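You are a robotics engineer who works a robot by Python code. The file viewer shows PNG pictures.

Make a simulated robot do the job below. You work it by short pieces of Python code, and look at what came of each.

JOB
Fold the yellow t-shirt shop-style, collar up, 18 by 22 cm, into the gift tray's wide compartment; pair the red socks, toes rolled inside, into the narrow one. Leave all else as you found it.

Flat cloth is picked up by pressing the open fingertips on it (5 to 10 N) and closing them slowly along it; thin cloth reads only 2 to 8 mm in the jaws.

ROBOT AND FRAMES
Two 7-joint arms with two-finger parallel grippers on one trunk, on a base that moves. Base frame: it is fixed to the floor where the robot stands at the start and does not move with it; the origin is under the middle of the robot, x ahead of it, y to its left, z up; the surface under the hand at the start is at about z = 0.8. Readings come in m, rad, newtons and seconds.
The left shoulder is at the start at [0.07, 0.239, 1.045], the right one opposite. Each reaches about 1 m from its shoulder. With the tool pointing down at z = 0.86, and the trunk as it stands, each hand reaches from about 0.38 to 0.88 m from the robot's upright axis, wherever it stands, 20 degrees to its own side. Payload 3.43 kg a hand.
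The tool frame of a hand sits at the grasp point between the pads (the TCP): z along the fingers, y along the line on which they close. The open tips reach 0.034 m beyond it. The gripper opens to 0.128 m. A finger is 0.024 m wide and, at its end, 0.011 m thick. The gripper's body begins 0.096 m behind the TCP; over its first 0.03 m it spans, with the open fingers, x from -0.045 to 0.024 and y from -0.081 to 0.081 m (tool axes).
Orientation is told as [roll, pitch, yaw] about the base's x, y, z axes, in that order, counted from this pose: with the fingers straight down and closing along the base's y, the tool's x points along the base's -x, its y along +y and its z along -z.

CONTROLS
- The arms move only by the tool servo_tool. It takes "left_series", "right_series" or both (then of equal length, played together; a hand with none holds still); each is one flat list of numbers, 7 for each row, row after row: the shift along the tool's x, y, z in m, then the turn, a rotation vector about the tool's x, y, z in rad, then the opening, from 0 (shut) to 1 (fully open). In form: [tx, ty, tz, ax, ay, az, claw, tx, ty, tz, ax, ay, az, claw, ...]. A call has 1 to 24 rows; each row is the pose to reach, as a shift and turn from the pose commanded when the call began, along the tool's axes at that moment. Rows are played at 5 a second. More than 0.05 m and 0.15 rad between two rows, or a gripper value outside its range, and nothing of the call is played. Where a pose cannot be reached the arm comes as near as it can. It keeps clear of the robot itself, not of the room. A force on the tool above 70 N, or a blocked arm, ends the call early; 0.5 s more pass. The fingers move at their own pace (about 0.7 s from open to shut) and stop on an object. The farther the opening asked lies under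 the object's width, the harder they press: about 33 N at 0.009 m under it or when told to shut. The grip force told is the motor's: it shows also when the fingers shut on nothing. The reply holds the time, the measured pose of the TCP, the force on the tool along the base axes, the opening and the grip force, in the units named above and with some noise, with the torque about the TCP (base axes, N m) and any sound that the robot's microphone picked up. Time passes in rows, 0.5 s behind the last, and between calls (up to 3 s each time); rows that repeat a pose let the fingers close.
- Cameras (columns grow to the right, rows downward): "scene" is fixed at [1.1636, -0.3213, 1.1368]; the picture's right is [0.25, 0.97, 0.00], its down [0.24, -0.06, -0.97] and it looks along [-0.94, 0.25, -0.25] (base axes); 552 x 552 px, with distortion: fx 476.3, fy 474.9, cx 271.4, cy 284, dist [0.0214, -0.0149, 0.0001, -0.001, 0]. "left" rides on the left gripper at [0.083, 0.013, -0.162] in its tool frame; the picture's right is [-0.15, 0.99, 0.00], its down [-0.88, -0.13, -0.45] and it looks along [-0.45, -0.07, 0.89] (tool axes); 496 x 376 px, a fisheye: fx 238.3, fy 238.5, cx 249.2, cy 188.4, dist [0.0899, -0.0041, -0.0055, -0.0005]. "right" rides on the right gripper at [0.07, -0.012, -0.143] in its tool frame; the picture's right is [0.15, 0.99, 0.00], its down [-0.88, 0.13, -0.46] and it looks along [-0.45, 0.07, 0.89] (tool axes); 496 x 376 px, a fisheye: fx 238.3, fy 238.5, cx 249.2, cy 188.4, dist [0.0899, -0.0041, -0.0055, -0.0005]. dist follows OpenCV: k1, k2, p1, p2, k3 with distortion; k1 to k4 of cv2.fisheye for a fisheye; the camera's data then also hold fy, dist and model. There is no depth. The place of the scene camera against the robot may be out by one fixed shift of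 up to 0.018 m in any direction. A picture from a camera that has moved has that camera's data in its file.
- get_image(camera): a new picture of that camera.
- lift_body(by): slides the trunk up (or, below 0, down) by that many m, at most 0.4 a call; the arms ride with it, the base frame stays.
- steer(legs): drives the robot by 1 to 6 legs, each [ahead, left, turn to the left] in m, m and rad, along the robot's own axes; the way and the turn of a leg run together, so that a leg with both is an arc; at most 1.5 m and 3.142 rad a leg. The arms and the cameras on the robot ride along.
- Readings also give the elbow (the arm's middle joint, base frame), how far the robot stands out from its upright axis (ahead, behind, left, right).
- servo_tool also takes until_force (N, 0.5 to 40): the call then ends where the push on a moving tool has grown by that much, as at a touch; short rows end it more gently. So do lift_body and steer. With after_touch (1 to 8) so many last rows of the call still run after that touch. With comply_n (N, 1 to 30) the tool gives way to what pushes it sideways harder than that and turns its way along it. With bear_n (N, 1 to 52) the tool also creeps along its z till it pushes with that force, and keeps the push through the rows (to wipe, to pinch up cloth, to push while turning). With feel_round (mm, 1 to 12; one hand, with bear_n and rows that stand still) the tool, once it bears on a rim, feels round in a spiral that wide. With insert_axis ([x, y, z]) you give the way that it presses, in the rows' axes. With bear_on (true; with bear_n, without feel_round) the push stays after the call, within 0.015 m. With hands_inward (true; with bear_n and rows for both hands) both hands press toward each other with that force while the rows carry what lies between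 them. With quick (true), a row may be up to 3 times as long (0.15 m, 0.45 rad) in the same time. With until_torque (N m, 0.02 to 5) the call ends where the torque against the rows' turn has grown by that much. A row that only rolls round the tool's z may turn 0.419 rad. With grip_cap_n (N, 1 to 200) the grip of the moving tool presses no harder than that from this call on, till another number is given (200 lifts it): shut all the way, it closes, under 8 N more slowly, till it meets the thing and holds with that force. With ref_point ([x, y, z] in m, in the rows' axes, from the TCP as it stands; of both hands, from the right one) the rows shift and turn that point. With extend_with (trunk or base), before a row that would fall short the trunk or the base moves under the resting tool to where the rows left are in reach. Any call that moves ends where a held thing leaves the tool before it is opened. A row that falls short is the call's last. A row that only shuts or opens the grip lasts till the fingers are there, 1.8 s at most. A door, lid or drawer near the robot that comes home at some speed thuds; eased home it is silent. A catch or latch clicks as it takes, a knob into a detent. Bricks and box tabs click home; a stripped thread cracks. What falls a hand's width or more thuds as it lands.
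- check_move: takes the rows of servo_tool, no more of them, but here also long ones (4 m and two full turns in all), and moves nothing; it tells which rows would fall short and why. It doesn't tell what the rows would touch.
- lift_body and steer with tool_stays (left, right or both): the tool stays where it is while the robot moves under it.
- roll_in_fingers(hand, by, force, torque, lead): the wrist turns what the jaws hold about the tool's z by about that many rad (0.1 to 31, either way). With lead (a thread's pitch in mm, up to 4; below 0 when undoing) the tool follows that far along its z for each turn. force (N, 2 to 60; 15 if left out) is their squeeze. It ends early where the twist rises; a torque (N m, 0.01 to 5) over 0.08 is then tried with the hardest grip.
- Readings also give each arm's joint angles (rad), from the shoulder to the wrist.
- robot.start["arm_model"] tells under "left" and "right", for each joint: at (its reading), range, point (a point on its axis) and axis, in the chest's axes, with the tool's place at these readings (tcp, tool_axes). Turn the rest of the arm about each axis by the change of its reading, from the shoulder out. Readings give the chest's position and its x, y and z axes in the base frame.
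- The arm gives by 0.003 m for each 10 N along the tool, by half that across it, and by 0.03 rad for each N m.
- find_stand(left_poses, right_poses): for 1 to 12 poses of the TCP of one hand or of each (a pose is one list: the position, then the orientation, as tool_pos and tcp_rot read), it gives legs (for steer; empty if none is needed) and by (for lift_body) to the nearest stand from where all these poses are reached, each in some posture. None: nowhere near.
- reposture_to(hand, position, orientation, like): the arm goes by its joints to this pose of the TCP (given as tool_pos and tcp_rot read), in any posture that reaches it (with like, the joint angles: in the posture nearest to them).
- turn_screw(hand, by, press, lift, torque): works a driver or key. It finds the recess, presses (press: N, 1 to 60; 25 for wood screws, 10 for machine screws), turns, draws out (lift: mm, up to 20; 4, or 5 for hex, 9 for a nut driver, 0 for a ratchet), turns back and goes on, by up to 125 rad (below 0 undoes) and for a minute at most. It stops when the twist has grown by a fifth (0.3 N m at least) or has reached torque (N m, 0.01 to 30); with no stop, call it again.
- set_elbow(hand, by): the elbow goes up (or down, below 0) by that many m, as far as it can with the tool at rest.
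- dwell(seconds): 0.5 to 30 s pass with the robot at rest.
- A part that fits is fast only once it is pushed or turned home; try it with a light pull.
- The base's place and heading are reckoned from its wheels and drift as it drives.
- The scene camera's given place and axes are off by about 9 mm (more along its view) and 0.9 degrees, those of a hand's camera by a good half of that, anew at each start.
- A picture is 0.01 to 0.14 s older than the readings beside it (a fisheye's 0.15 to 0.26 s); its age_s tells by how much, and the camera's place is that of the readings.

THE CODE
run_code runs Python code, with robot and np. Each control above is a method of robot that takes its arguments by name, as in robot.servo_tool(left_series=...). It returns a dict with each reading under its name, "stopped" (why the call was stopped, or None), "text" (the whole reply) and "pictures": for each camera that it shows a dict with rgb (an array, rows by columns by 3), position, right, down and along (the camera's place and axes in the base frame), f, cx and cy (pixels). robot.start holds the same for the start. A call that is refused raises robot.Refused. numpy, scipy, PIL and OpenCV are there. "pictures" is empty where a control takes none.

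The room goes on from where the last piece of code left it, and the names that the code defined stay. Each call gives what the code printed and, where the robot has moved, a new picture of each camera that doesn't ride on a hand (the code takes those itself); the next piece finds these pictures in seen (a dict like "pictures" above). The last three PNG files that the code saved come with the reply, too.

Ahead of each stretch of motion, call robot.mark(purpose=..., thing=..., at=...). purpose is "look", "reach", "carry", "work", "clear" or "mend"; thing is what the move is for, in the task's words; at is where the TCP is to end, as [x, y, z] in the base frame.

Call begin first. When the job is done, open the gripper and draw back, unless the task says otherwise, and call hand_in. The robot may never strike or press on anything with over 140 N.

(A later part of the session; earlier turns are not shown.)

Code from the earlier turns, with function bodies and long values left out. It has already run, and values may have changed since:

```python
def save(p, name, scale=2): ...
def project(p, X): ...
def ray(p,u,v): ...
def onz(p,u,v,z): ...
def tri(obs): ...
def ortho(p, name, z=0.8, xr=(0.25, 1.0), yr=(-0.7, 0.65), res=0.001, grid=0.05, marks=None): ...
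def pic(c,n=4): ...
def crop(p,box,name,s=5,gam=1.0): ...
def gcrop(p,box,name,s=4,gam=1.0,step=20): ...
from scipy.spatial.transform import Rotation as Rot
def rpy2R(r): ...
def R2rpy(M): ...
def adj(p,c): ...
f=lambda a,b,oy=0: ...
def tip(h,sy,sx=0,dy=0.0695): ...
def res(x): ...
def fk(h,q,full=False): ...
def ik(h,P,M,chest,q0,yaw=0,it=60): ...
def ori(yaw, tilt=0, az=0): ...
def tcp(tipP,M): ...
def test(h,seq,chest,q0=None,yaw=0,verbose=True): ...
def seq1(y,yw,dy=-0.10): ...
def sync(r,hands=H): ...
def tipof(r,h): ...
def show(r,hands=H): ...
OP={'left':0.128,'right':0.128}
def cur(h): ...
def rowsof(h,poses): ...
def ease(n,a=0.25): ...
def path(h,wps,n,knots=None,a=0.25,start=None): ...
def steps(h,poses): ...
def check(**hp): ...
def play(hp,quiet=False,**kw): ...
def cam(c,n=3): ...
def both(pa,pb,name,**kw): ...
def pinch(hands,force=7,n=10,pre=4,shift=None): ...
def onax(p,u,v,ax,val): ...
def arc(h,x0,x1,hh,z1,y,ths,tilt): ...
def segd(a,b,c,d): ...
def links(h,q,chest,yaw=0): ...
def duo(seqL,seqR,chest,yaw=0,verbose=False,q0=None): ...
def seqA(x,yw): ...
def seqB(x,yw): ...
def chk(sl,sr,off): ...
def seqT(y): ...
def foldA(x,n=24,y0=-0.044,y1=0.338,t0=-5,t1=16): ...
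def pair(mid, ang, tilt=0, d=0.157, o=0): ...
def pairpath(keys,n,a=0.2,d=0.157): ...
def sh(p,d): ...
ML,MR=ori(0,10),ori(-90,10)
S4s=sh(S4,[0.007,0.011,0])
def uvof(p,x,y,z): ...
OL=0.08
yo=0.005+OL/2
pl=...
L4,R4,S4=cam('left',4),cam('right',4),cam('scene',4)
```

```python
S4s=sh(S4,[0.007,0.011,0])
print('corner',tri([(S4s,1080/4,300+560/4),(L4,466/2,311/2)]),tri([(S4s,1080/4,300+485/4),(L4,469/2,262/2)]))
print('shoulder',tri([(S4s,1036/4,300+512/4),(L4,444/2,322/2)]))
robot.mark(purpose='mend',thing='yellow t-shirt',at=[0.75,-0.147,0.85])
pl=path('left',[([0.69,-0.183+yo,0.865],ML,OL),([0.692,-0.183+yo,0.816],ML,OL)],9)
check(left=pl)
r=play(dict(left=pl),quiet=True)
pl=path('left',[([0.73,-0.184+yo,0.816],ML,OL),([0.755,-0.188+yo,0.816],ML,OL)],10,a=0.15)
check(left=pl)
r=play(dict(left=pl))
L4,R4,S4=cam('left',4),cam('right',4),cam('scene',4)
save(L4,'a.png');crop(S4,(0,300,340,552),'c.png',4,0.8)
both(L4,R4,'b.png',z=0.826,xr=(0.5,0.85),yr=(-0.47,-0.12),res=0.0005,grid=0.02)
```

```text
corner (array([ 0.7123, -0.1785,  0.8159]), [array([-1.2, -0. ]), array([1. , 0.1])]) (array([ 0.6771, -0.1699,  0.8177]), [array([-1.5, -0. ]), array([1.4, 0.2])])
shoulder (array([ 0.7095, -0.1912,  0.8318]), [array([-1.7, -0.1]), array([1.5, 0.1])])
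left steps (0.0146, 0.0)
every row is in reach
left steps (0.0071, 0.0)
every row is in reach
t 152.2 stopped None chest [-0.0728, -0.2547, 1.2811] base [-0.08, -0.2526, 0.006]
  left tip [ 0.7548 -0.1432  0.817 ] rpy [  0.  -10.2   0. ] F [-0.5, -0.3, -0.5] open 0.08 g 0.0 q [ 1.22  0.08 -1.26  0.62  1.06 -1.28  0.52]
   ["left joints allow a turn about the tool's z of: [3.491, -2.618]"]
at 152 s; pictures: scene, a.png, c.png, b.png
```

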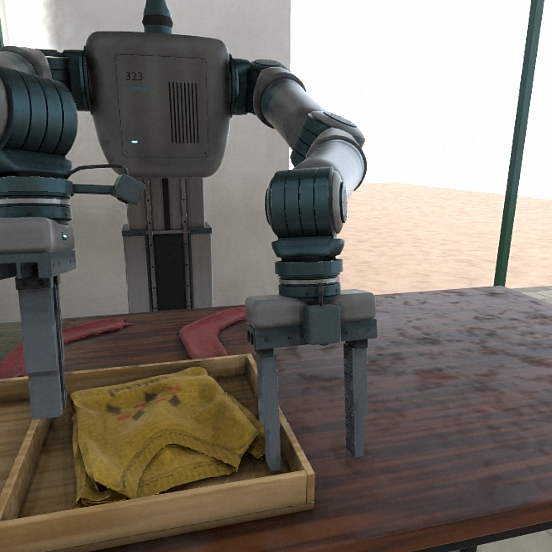

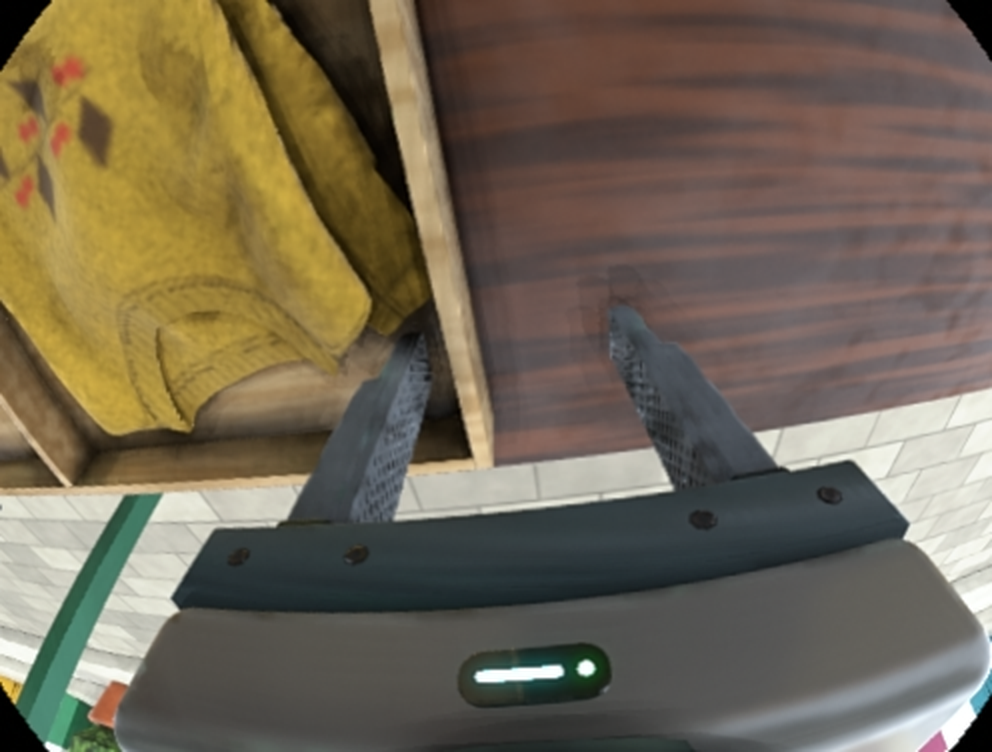

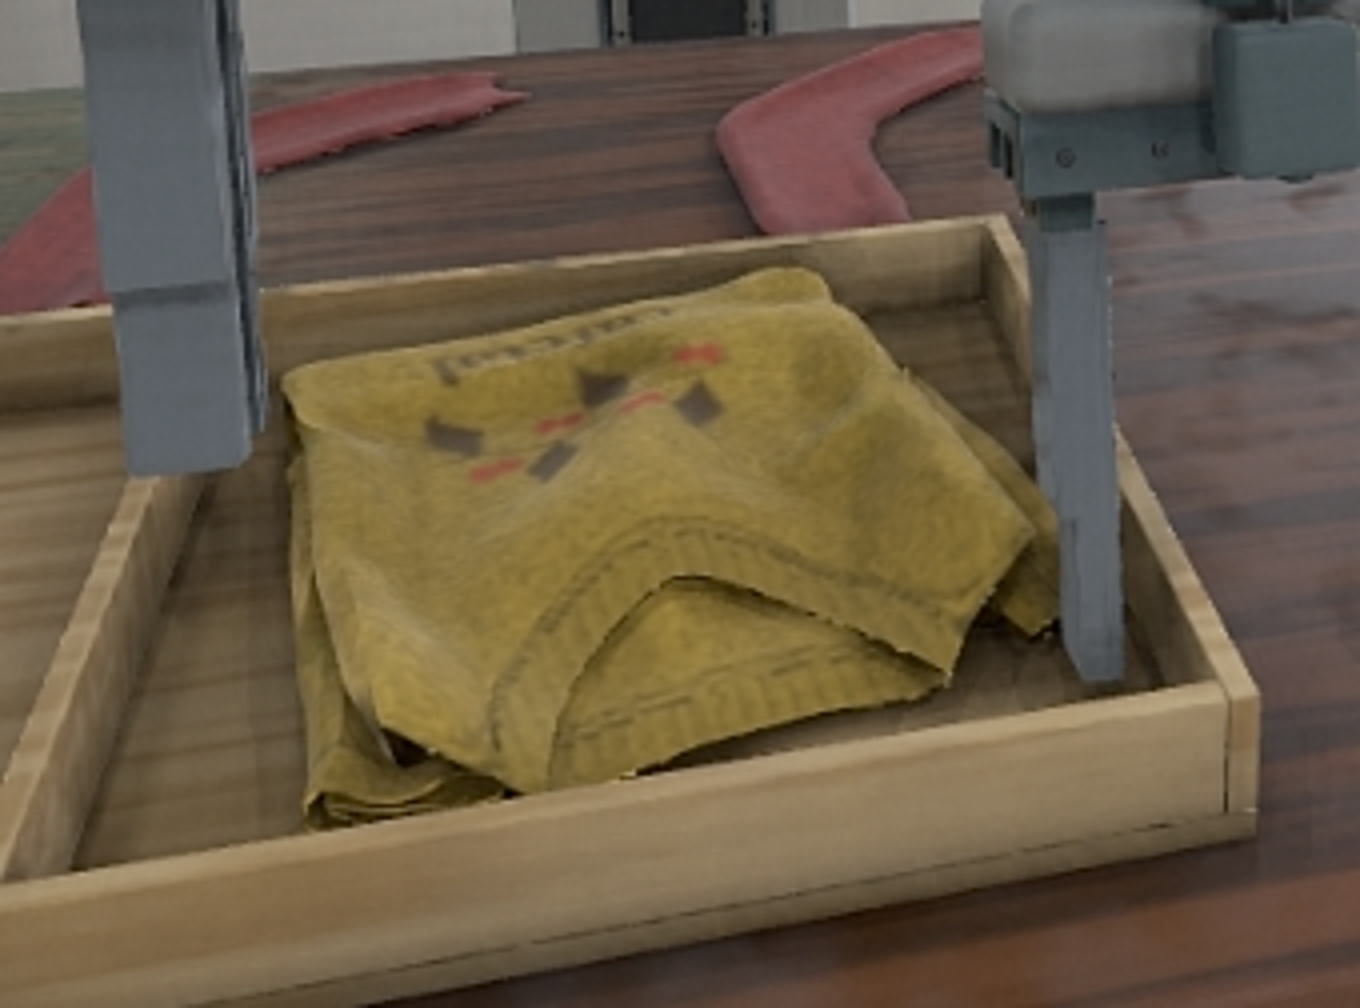

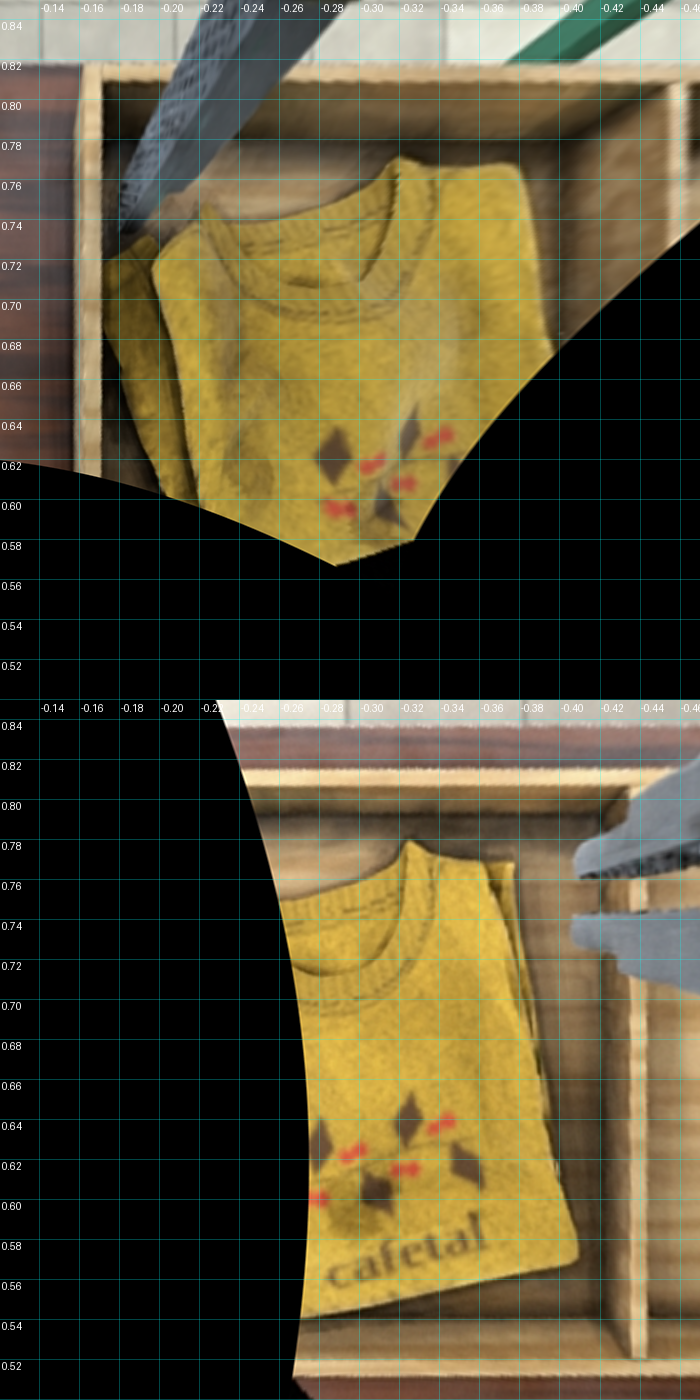

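```python
robot.mark(purpose='mend',thing='yellow t-shirt',at=[0.657,-0.342,0.855])
pl=path('left',[([0.755,-0.186+yo,0.84],ML,OL),([0.745,-0.178+yo,0.858],ML,OL)],9)
pr=path('right',[([0.68,-0.36,0.885],ori(-82,3),0.06),([0.656,-0.338,0.84],ori(-78),0.07)],9)
check(left=pl,right=pr)
r=play(dict(left=pl,right=pr),quiet=True)
pr=path('right',[([0.656,-0.338,0.812],ori(-78),0.07)],7,a=0)
r=play(dict(right=pr),until_force=3.5)
T=cur('right')[0]
pr=path('right',[([0.658,-0.343,T[2]],ori(-90.5),0.07)],8)
r=play(dict(right=pr),bear_n=3.5)
L4,R4,S4=cam('left',4),cam('right',4),cam('scene',4)
save(L4,'a.png');crop(S4,(0,300,340,552),'c.png',4,0.8)
both(L4,R4,'b.png',z=0.826,xr=(0.5,0.85),yr=(-0.47,-0.12),res=0.0005,grid=0.02)
```

```text
left steps (0.0065, 0.0)
right steps (0.0174, 0.045)
every row is in reach
t 157.4 stopped stopped in row 7 (right hand): the force on the tool changed by as much as was asked; the commanded pose now lies on the row's line, as far along as the tool got chest [-0.0734, -0.2544, 1.2806] base [-0.08, -0.2526, 0.006]
  right tip [ 0.6555 -0.3377  0.8167] rpy [  0.    0.2 -78.2] F [-1.0, -0.8, 3.2] open 0.0695 g 0.0 q [ 1.31  0.22 -1.62  1.   -1.73  1.34 -0.96]
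   ["right joints allow a turn about the tool's z of: [4.014, -1.92]", "stopped in row 7 (right hand): the force on the tool changed by as much as was asked; the commanded pose now lies on the row's line, as far along as the tool got"]
t 159.6 stopped None chest [-0.0734, -0.2543, 1.2806] base [-0.08, -0.2526, 0.006]
  right tip [ 0.6573 -0.3423  0.8166] rpy [ -0.1   0.  -90.3] F [-0.4, 0.3, 3.3] open 0.0695 g 0.0 q [ 1.31  0.22 -1.61  1.   -1.74  1.35 -0.77]
   ["right joints allow a turn about the tool's z of: [3.84, -2.094]"]
at 160 s; pictures: scene, a.png, c.png, b.png
```

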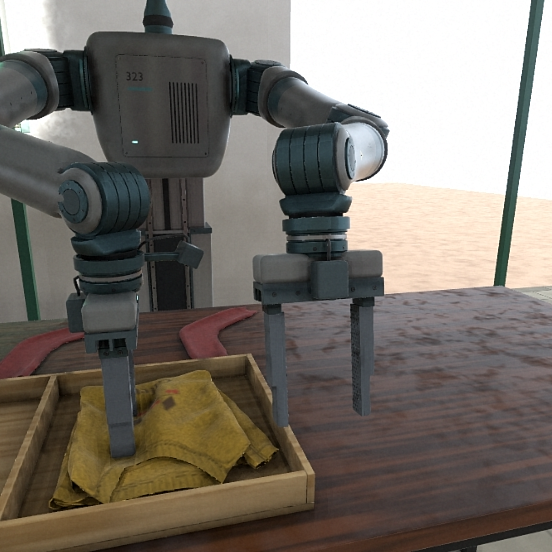

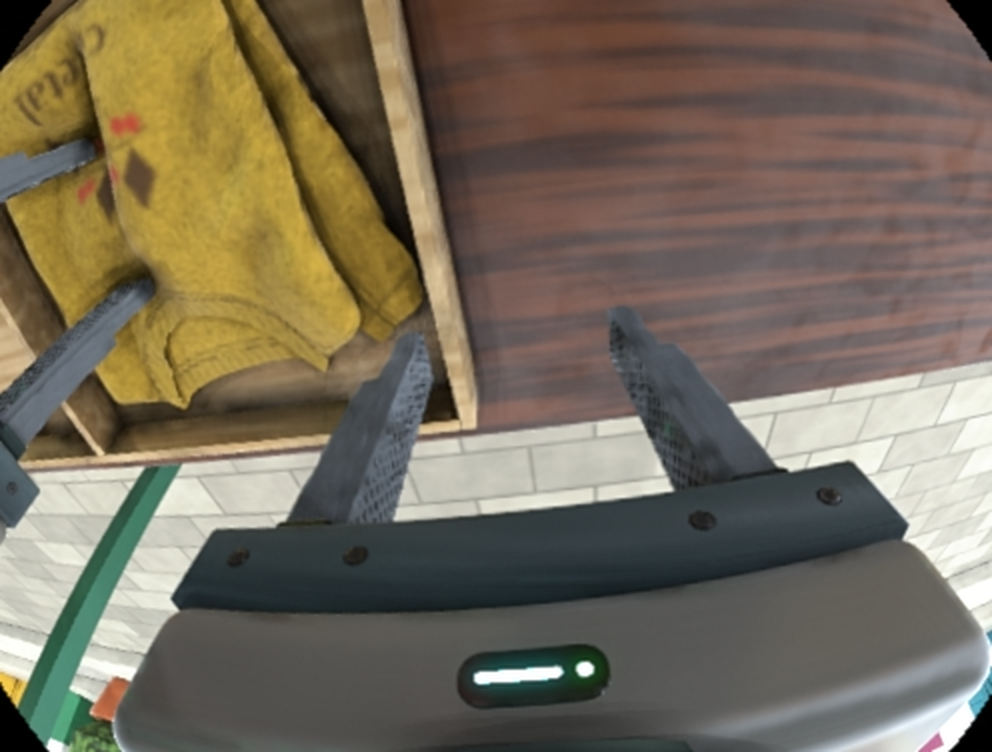

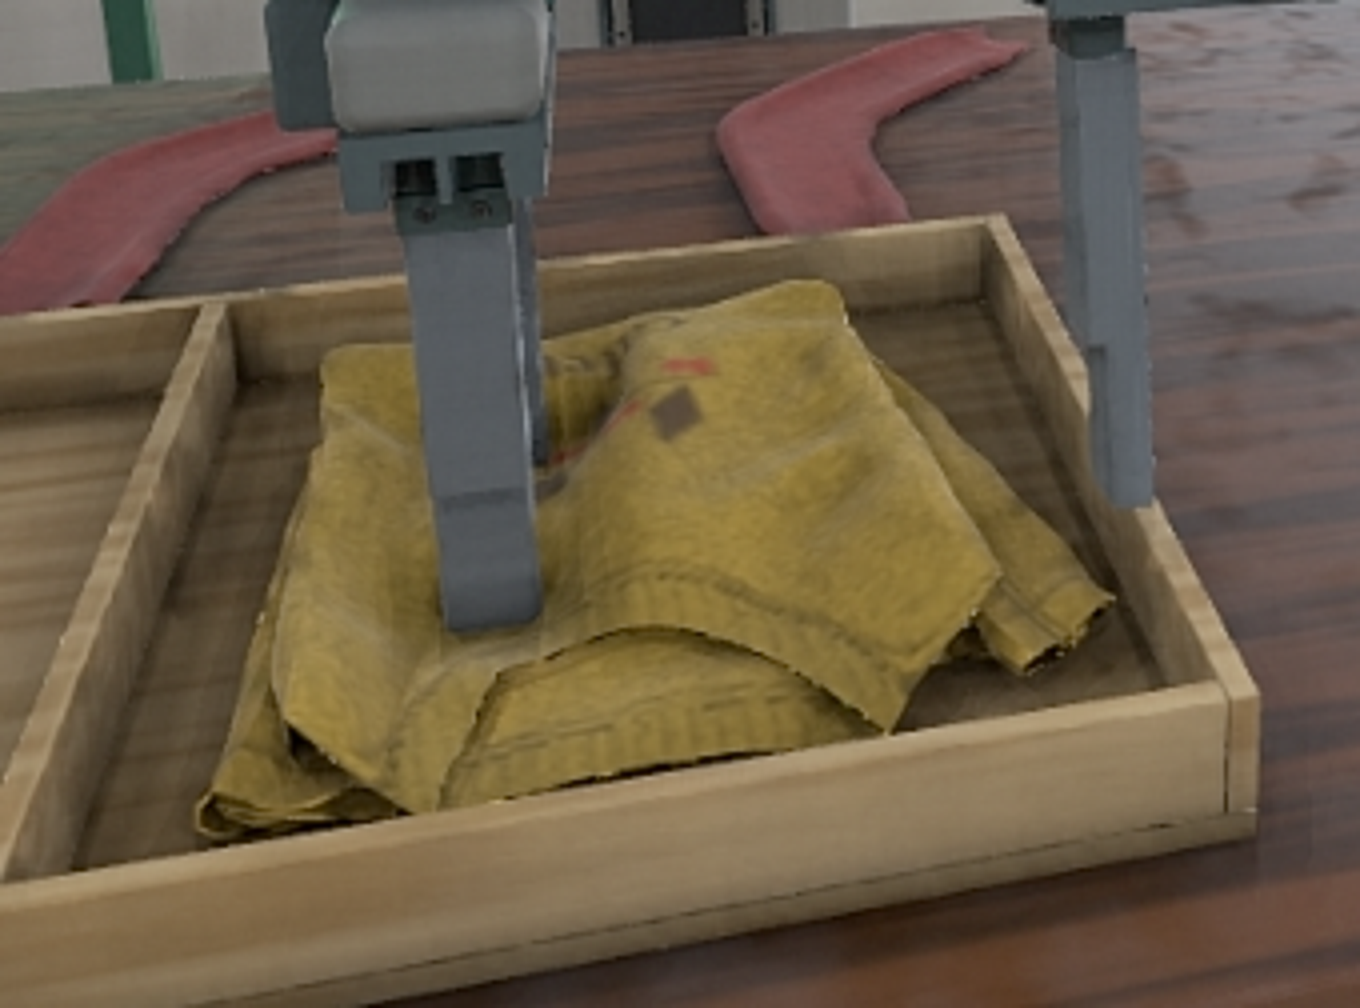

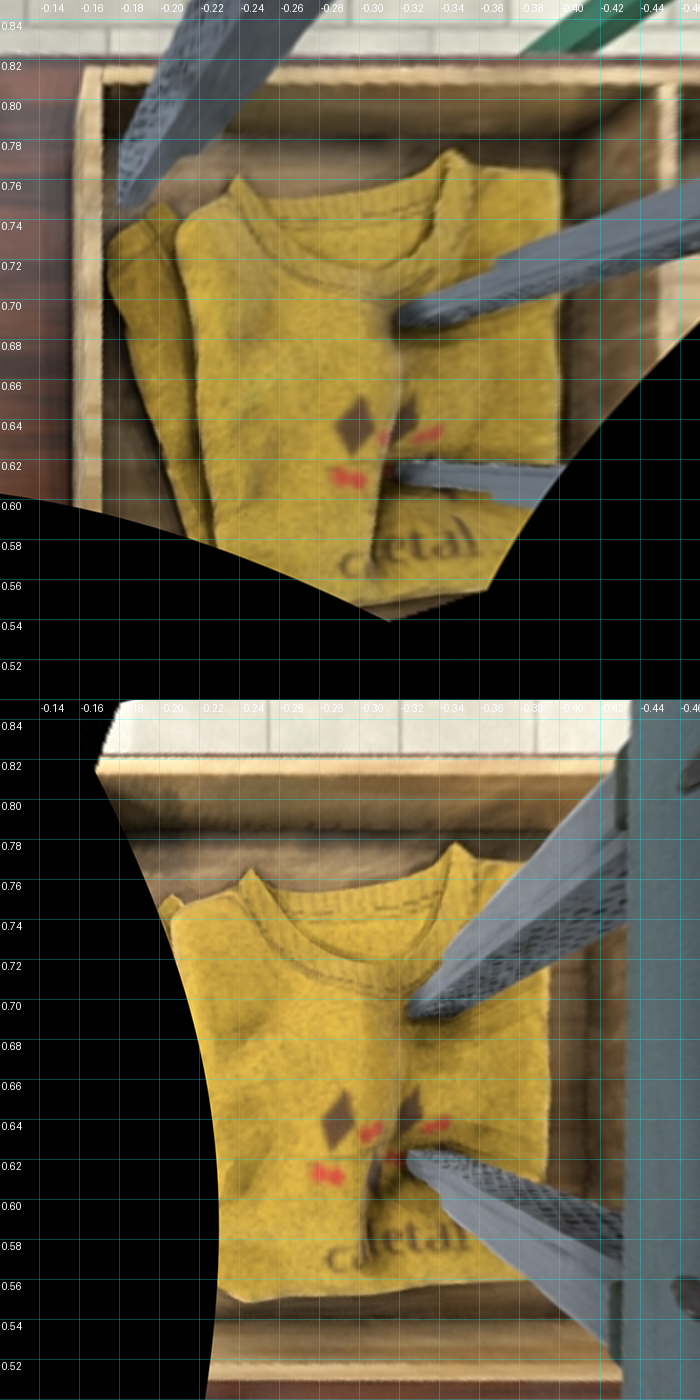

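```python
T,M,o=cur('right')
pr=path('right',[(T+[0,0.0005,0.0025],ori(-90.5,15,90),0.07)],7)
pl=path('left',[([0.724,-0.189,0.855],ori(0,8),0.012),([0.723,-0.189,0.838],ori(0,8),0.012)],7)
check(left=pl,right=pr)
r=play(dict(left=pl,right=pr))
L4,S4=cam('left',3),cam('scene',3)
save(L4,'a.png');crop(S4,(0,180,340,552),'c.png',3,0.8)
ortho(L4,'b.png',z=0.826,xr=(0.62,0.82),yr=(-0.32,-0.12),res=0.0003,grid=0.02)
```

```text
left steps (0.0188, 0.008)
right steps (0.0015, 0.046)
every row is in reach
t 161.7 stopped None chest [-0.0744, -0.2548, 1.2807] base [-0.08, -0.2526, 0.006]
  left tip [ 0.7225 -0.1877  0.8422] rpy [ 0.2 -8.4  0.1] F [-0.2, 2.6, 6.9] open 0.0127 g 1.4 q [ 1.23  0.09 -1.28  0.8   1.05 -1.4   0.68]
  right tip [ 0.6575 -0.3431  0.819 ] rpy [  0.   14.9 -90.4] F [0.2, 0.0, 2.5] open 0.0695 g 0.2 q [ 1.24  0.35 -1.48  1.06 -1.62  1.22 -0.89]
   ["left joints allow a turn about the tool's z of: [3.665, -2.443]", "right joints allow a turn about the tool's z of: [3.84, -2.094]"]
at 162 s; pictures: scene, a.png, c.png, b.png
```

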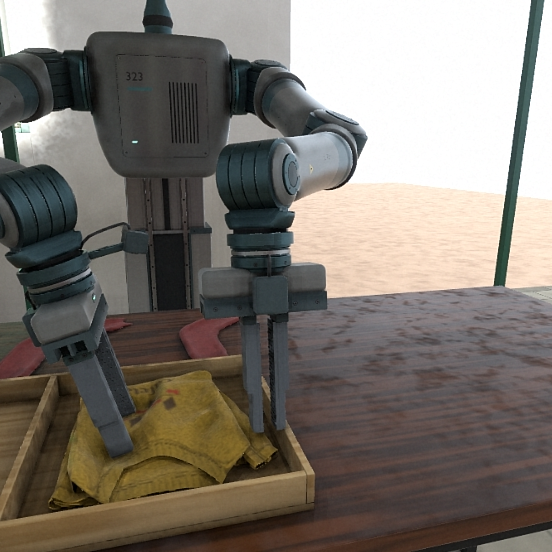

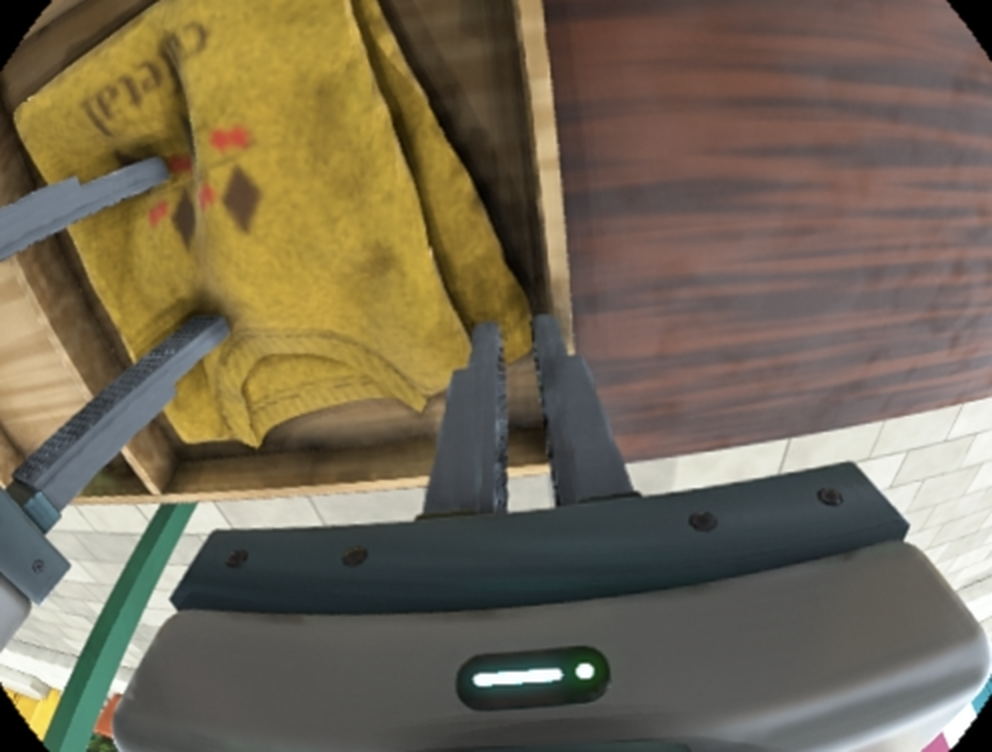

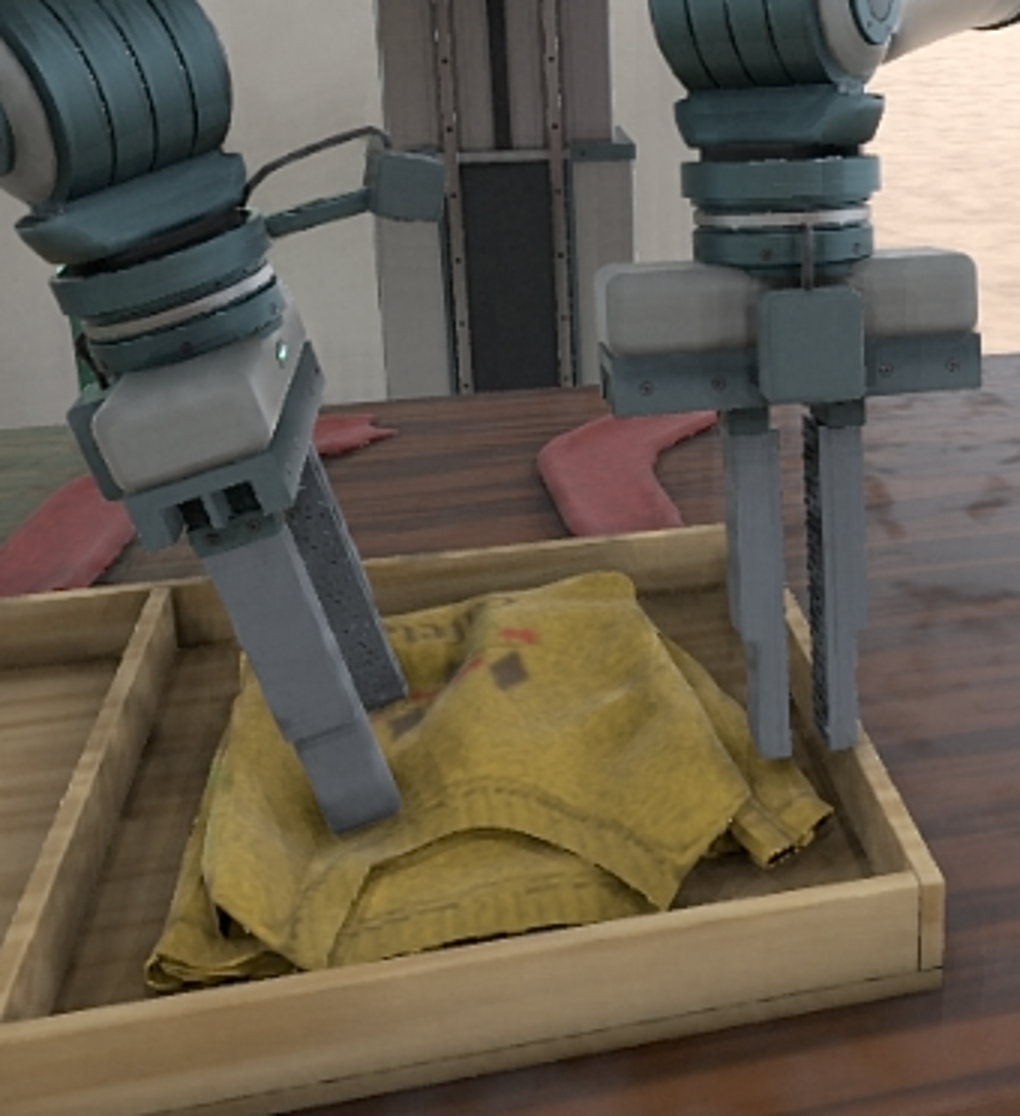

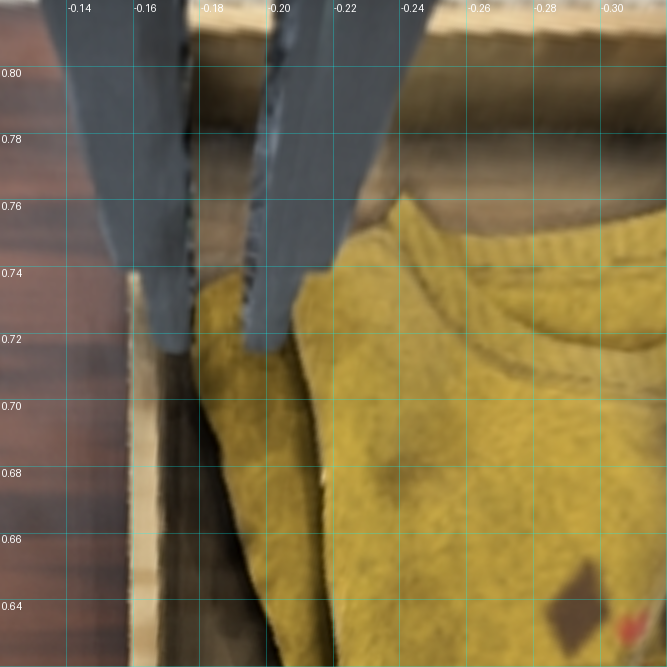

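```python
M8=ori(0,8)
P=lambda y,z,o,x=0.723:(np.array([x,y,z]),M8,o)
pl=[P(-0.189,0.845,0.012),P(-0.1925,0.845,0.012),P(-0.193,0.838,0.012),P(-0.193,0.830,0.012),P(-0.1955,0.826,0.017),P(-0.198,0.823,0.022),P(-0.198,0.819,0.022),P(-0.198,0.816,0.022)]
r=play(dict(left=pl),until_force=5)
if not r['stopped'] or tipof(r,'left')[2]<0.82:
    OP['left']=0.022
    r=pinch(['left'],force=6,n=6,pre=3,shift={'left':[0,-0.003,0]})
L4,S4=cam('left',3),cam('scene',3)
save(L4,'a.png');crop(S4,(0,300,340,552),'c.png',4,0.8)
```

```text
t 164.1 stopped None chest [-0.0736, -0.2549, 1.2806] base [-0.08, -0.2526, 0.006]
  left tip [ 0.7223 -0.1984  0.8168] rpy [-0.1 -8.2  0.1] F [-0.1, 0.5, 1.4] open 0.0222 g 0.0 q [ 1.2   0.05 -1.28  0.73  1.04 -1.35  0.66]
   ["left joints allow a turn about the tool's z of: [3.665, -2.443]"]
t 171.8 stopped None chest [-0.0743, -0.2551, 1.2807] base [-0.08, -0.2526, 0.006]
  left tip [ 0.7235 -0.2009  0.8144] rpy [ 0.  -8.3  0.1] F [-0.7, 0.5, 6.1] open 0.0025 g 9.9 q [ 1.2   0.04 -1.27  0.7   1.03 -1.34  0.64]
   ["left joints allow a turn about the tool's z of: [3.665, -2.443]"]
at 172 s; pictures: scene, a.png, c.png
```

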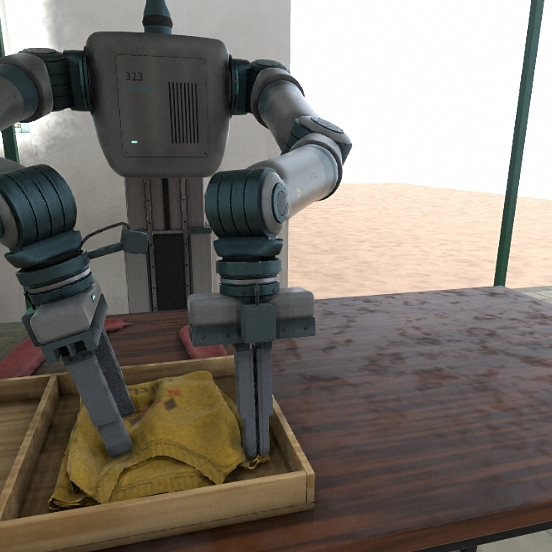

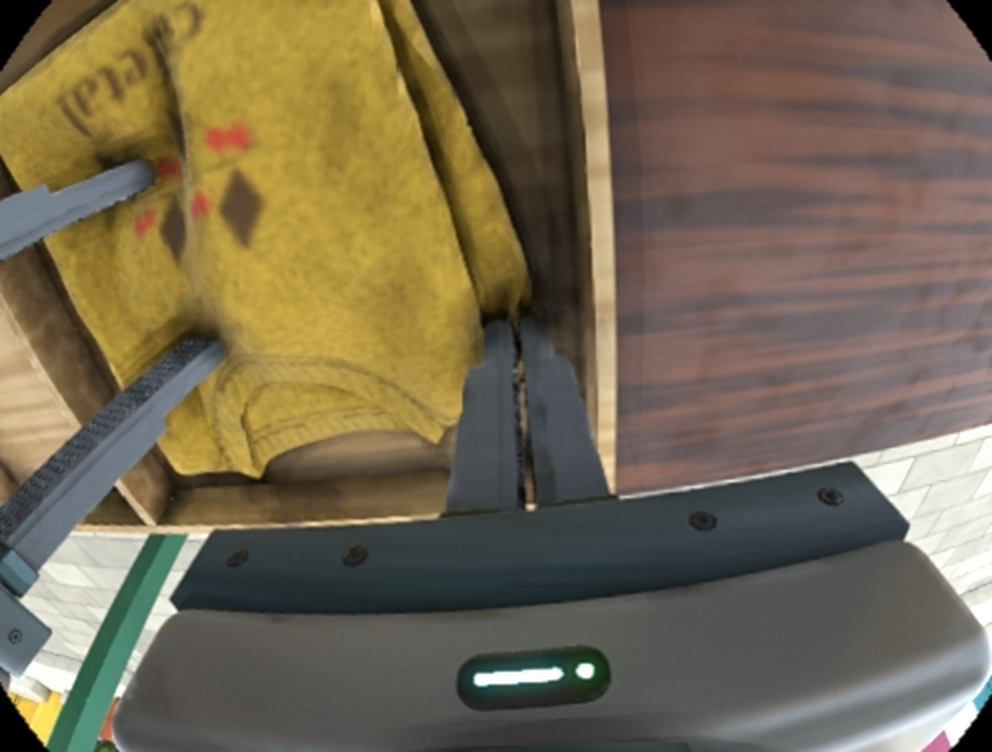

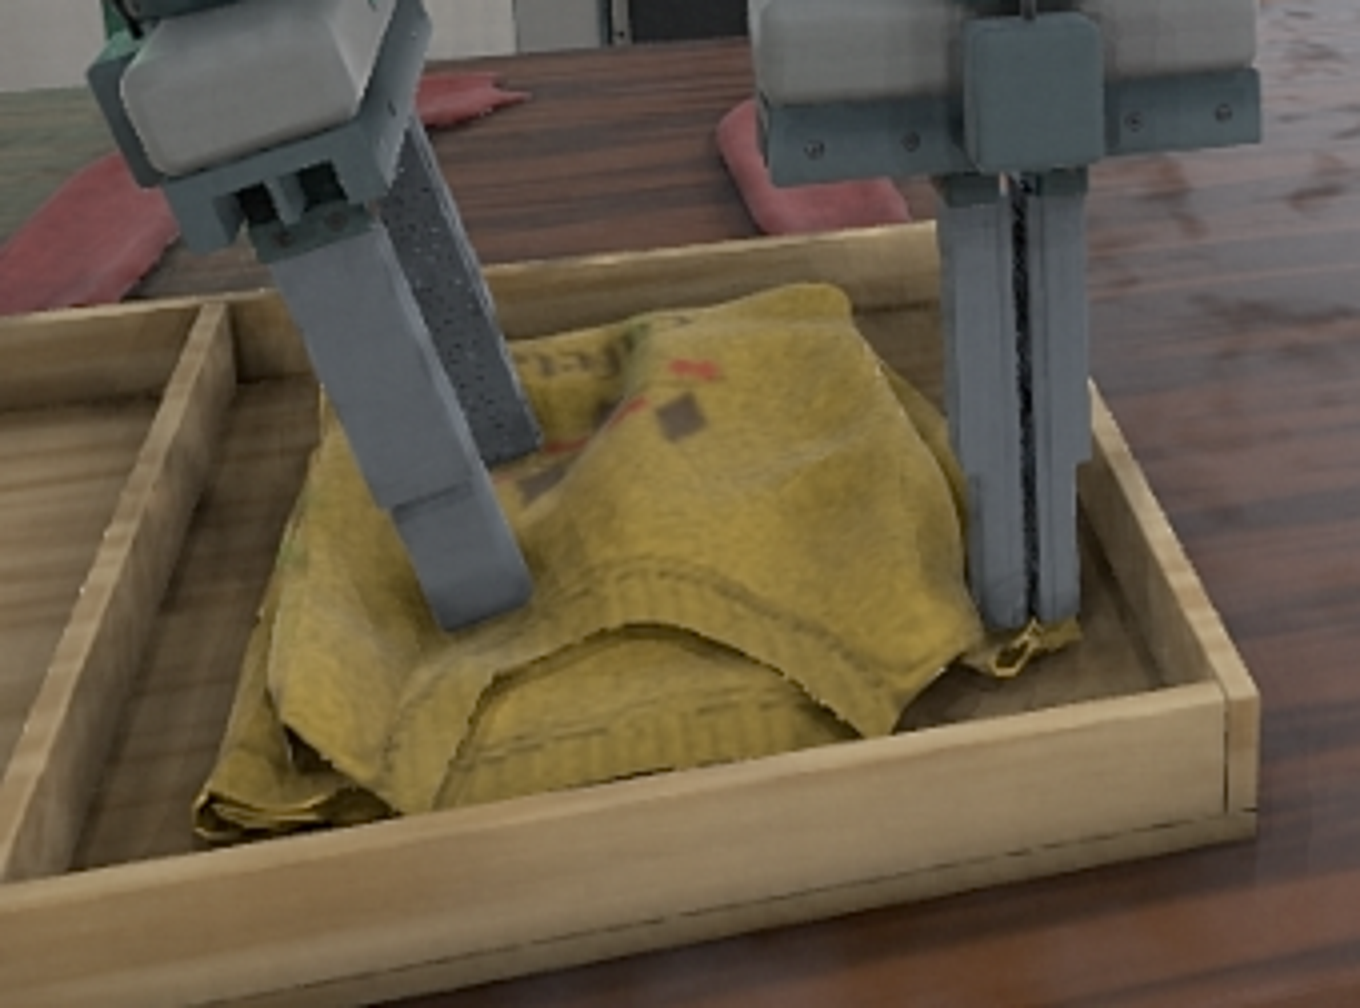

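```python
def oril(side,fwd=8): return Rot.from_rotvec([-np.radians(side),0,0]).as_matrix()@ori(0,fwd)
print(oril(30)[:,2])
pl=path('left',[([0.728,-0.200,0.824],oril(4),0),([0.738,-0.208,0.829],oril(14),0),([0.743,-0.232,0.828],oril(28),0)],9)
check(left=pl)
r=play(dict(left=pl))
L4,S4=cam('left',3),cam('scene',3)
save(L4,'a.png');crop(S4,(0,300,340,552),'c.png',4,0.8)
```

```text
[ 0.1392 -0.4951 -0.8576]
left steps (0.0071, 0.066)
every row is in reach
t 174.1 stopped None chest [-0.0735, -0.2547, 1.2806] base [-0.08, -0.2526, 0.006]
  left tip [ 0.7428 -0.2316  0.8251] rpy [-28.1  -7.1   3.6] F [0.4, 0.8, 0.3] open 0.0023 g 10.3 q [ 1.13  0.1  -0.99  0.62  1.3  -1.18  0.34]
   ["left joints allow a turn about the tool's z of: [3.316, -2.618]"]
at 174 s; pictures: scene, a.png, c.png
```

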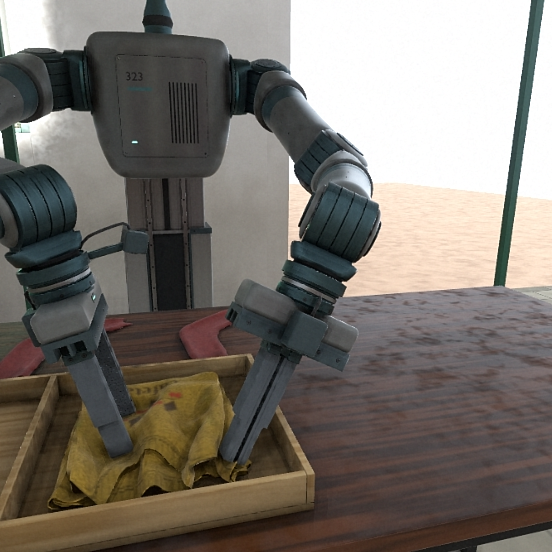

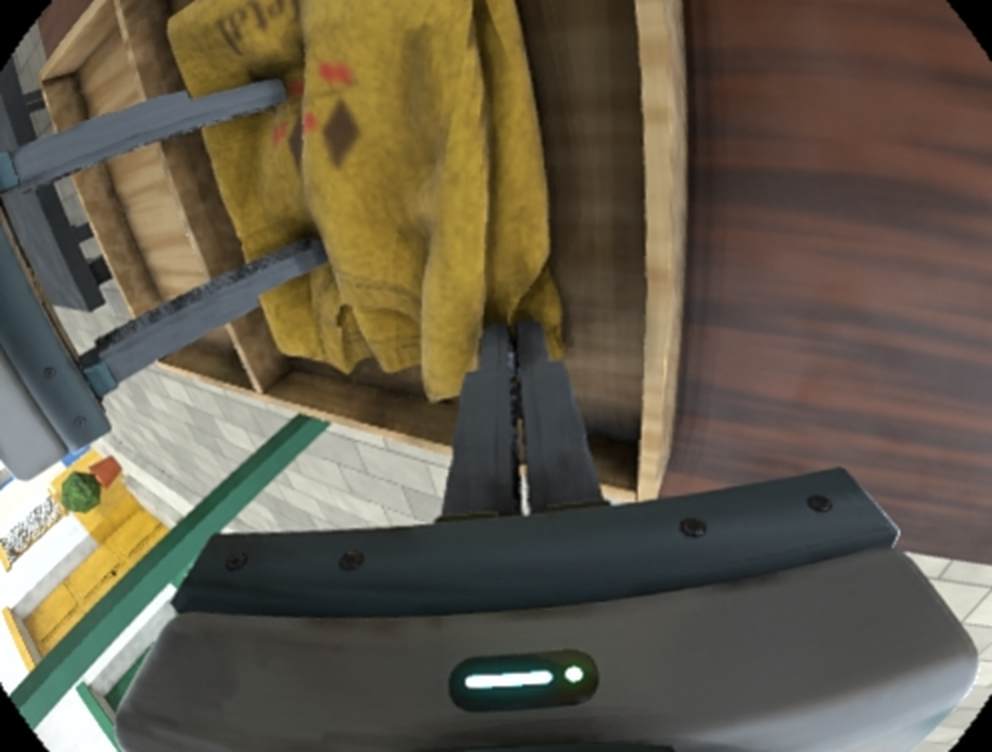

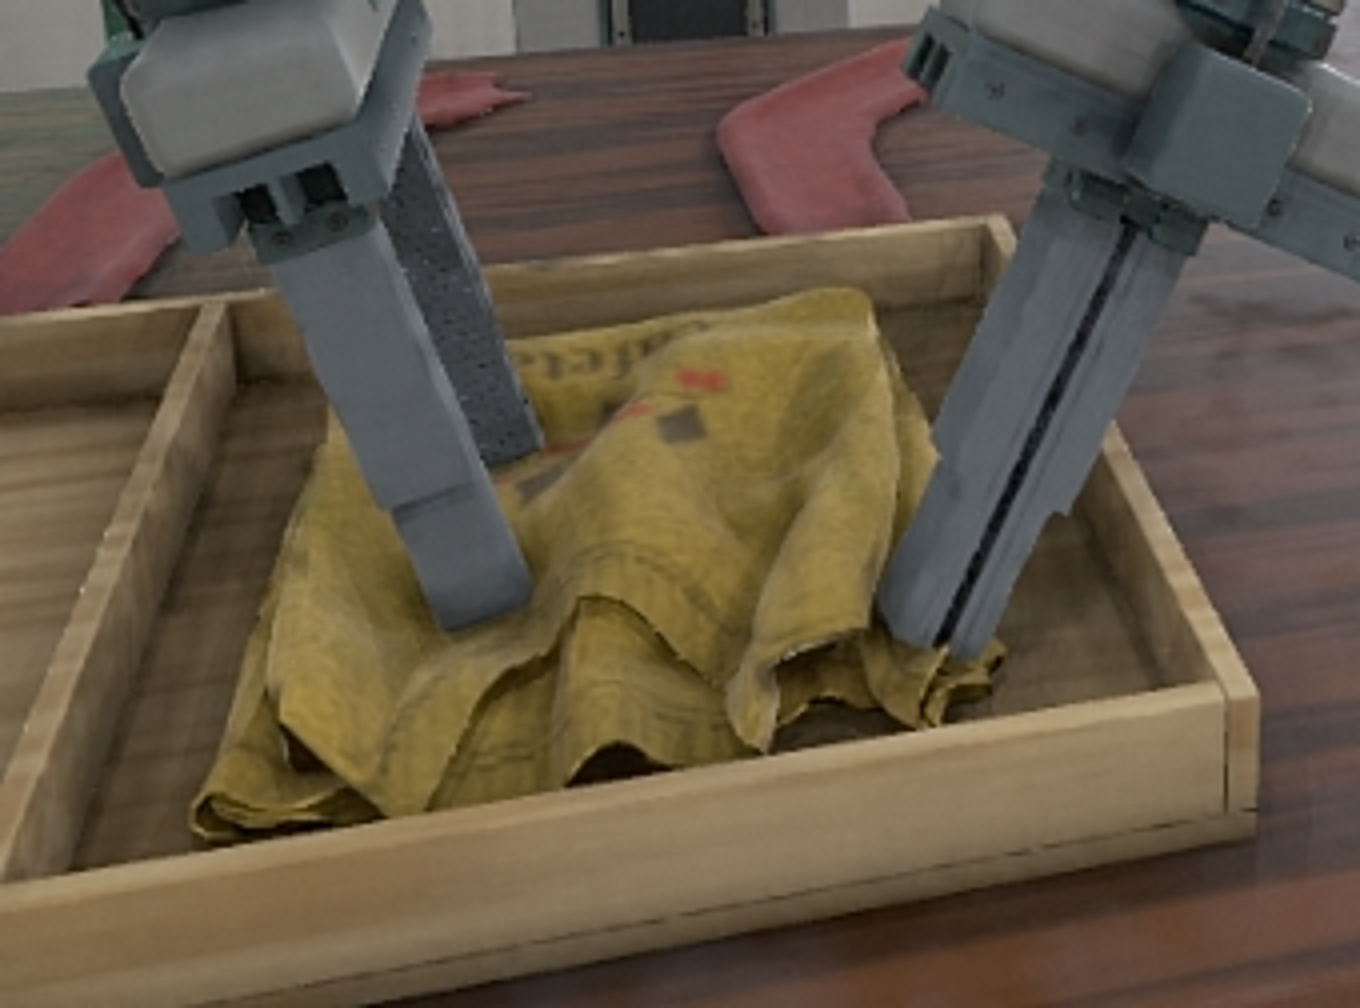

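```python
sync(r,['left'])
robot.mark(purpose='mend',thing='yellow t-shirt',at=[0.72,-0.07,0.94])
pl=path('left',[([0.743,-0.212,0.826],oril(14),0),([0.742,-0.197,0.822],oril(0),0)],7)
T=pl[-1][0]
pl+=[(T+[0,-0.001,0],M8,0.008),(T+[0,-0.002,0.001],M8,0.014),(T+[0,-0.002,0.012],M8,0.014),(T+[0,-0.001,0.03],M8,0.014)]
r=play(dict(left=pl),quiet=True)
T,M,o=cur('right')
pl=path('left',[([0.735,-0.17,0.89],oril(5),0.02),([0.71,-0.03,0.91],oril(12),0.03)],16)
pr=path('right',[(T+[0,-0.005,0.03],M,0.07),([0.70,-0.30,0.895],ori(-45,14,30),0.045),([0.735,-0.245,0.885],ori(0,15),0.026)],16,knots=[0,0.15,0.57,1])
check(left=pl,right=pr)
r=play(dict(left=pl,right=pr))
L4,R4,S4=cam('left',3),cam('right',4),cam('scene',3)
save(R4,'a.png');crop(S4,(0,300,340,552),'c.png',4,0.8)
both(L4,R4,'b.png',z=0.83,xr=(0.5,0.85),yr=(-0.47,-0.12),res=0.0005,grid=0.02)
```

```text
left steps (0.0169, 0.026)
right steps (0.0171, 0.156)
every row is in reach
Traceback (most recent call last):
  File "code57", line 12, in <module>
    r=play(dict(left=pl,right=pr))
  File "code9", line 43, in play
    r=robot.servo_tool(**{h+'_series':rowsof(h,hp[h][a:b]) for h in hp},**kw)
Refused: row 5 steps farther than a row can; nothing moved
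at 178 s; pictures: scene
```

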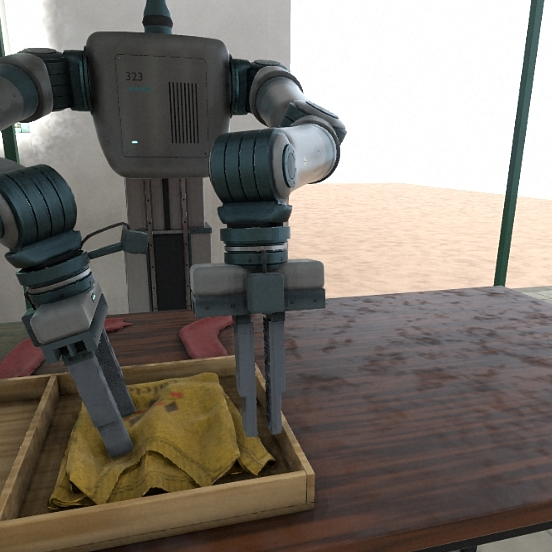

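```python
T,M,o=cur('right')
pl=path('left',[([0.735,-0.17,0.89],oril(5),0.02),([0.71,-0.03,0.91],oril(12),0.03)],19)
pr=path('right',[(T+[0,-0.005,0.03],M,0.07),([0.70,-0.30,0.895],ori(-45,14,30),0.045),([0.735,-0.255,0.885],ori(0,15),0.026)],19,knots=[0,0.15,0.57,1])
check(left=pl,right=pr)
r=play(dict(left=pl,right=pr))
L4,R4,S4=cam('left',3),cam('right',4),cam('scene',3)
save(R4,'a.png');crop(S4,(0,300,340,552),'c.png',4,0.8)
both(L4,R4,'b.png',z=0.83,xr=(0.5,0.85),yr=(-0.47,-0.12),res=0.0005,grid=0.02)
```

```text
left steps (0.0143, 0.022)
right steps (0.0146, 0.131)
every row is in reach
t 183.4 stopped None chest [-0.073, -0.2532, 1.2813] base [-0.08, -0.2526, 0.006]
  left tip [ 0.7091 -0.0296  0.9091] rpy [-12.3  -7.6   1.9] F [-0.1, 0.2, 0.0] open 0.03 g 0.0 q [ 1.19  0.49 -1.08  1.11  1.25 -1.45  0.52]
  right tip [ 0.7357 -0.2564  0.8834] rpy [ -0.1 -15.1   0. ] F [-2.2, 0.9, -4.3] open 0.0256 g 0.1 q [ 1.42  0.05 -1.69  0.88 -1.82  1.21 -2.24]
   ["left joints allow a turn about the tool's z of: [3.491, -2.618]", "right joints allow a turn about the tool's z of: [5.411, -0.698]"]
at 183 s; pictures: scene, a.png, c.png, b.png
```

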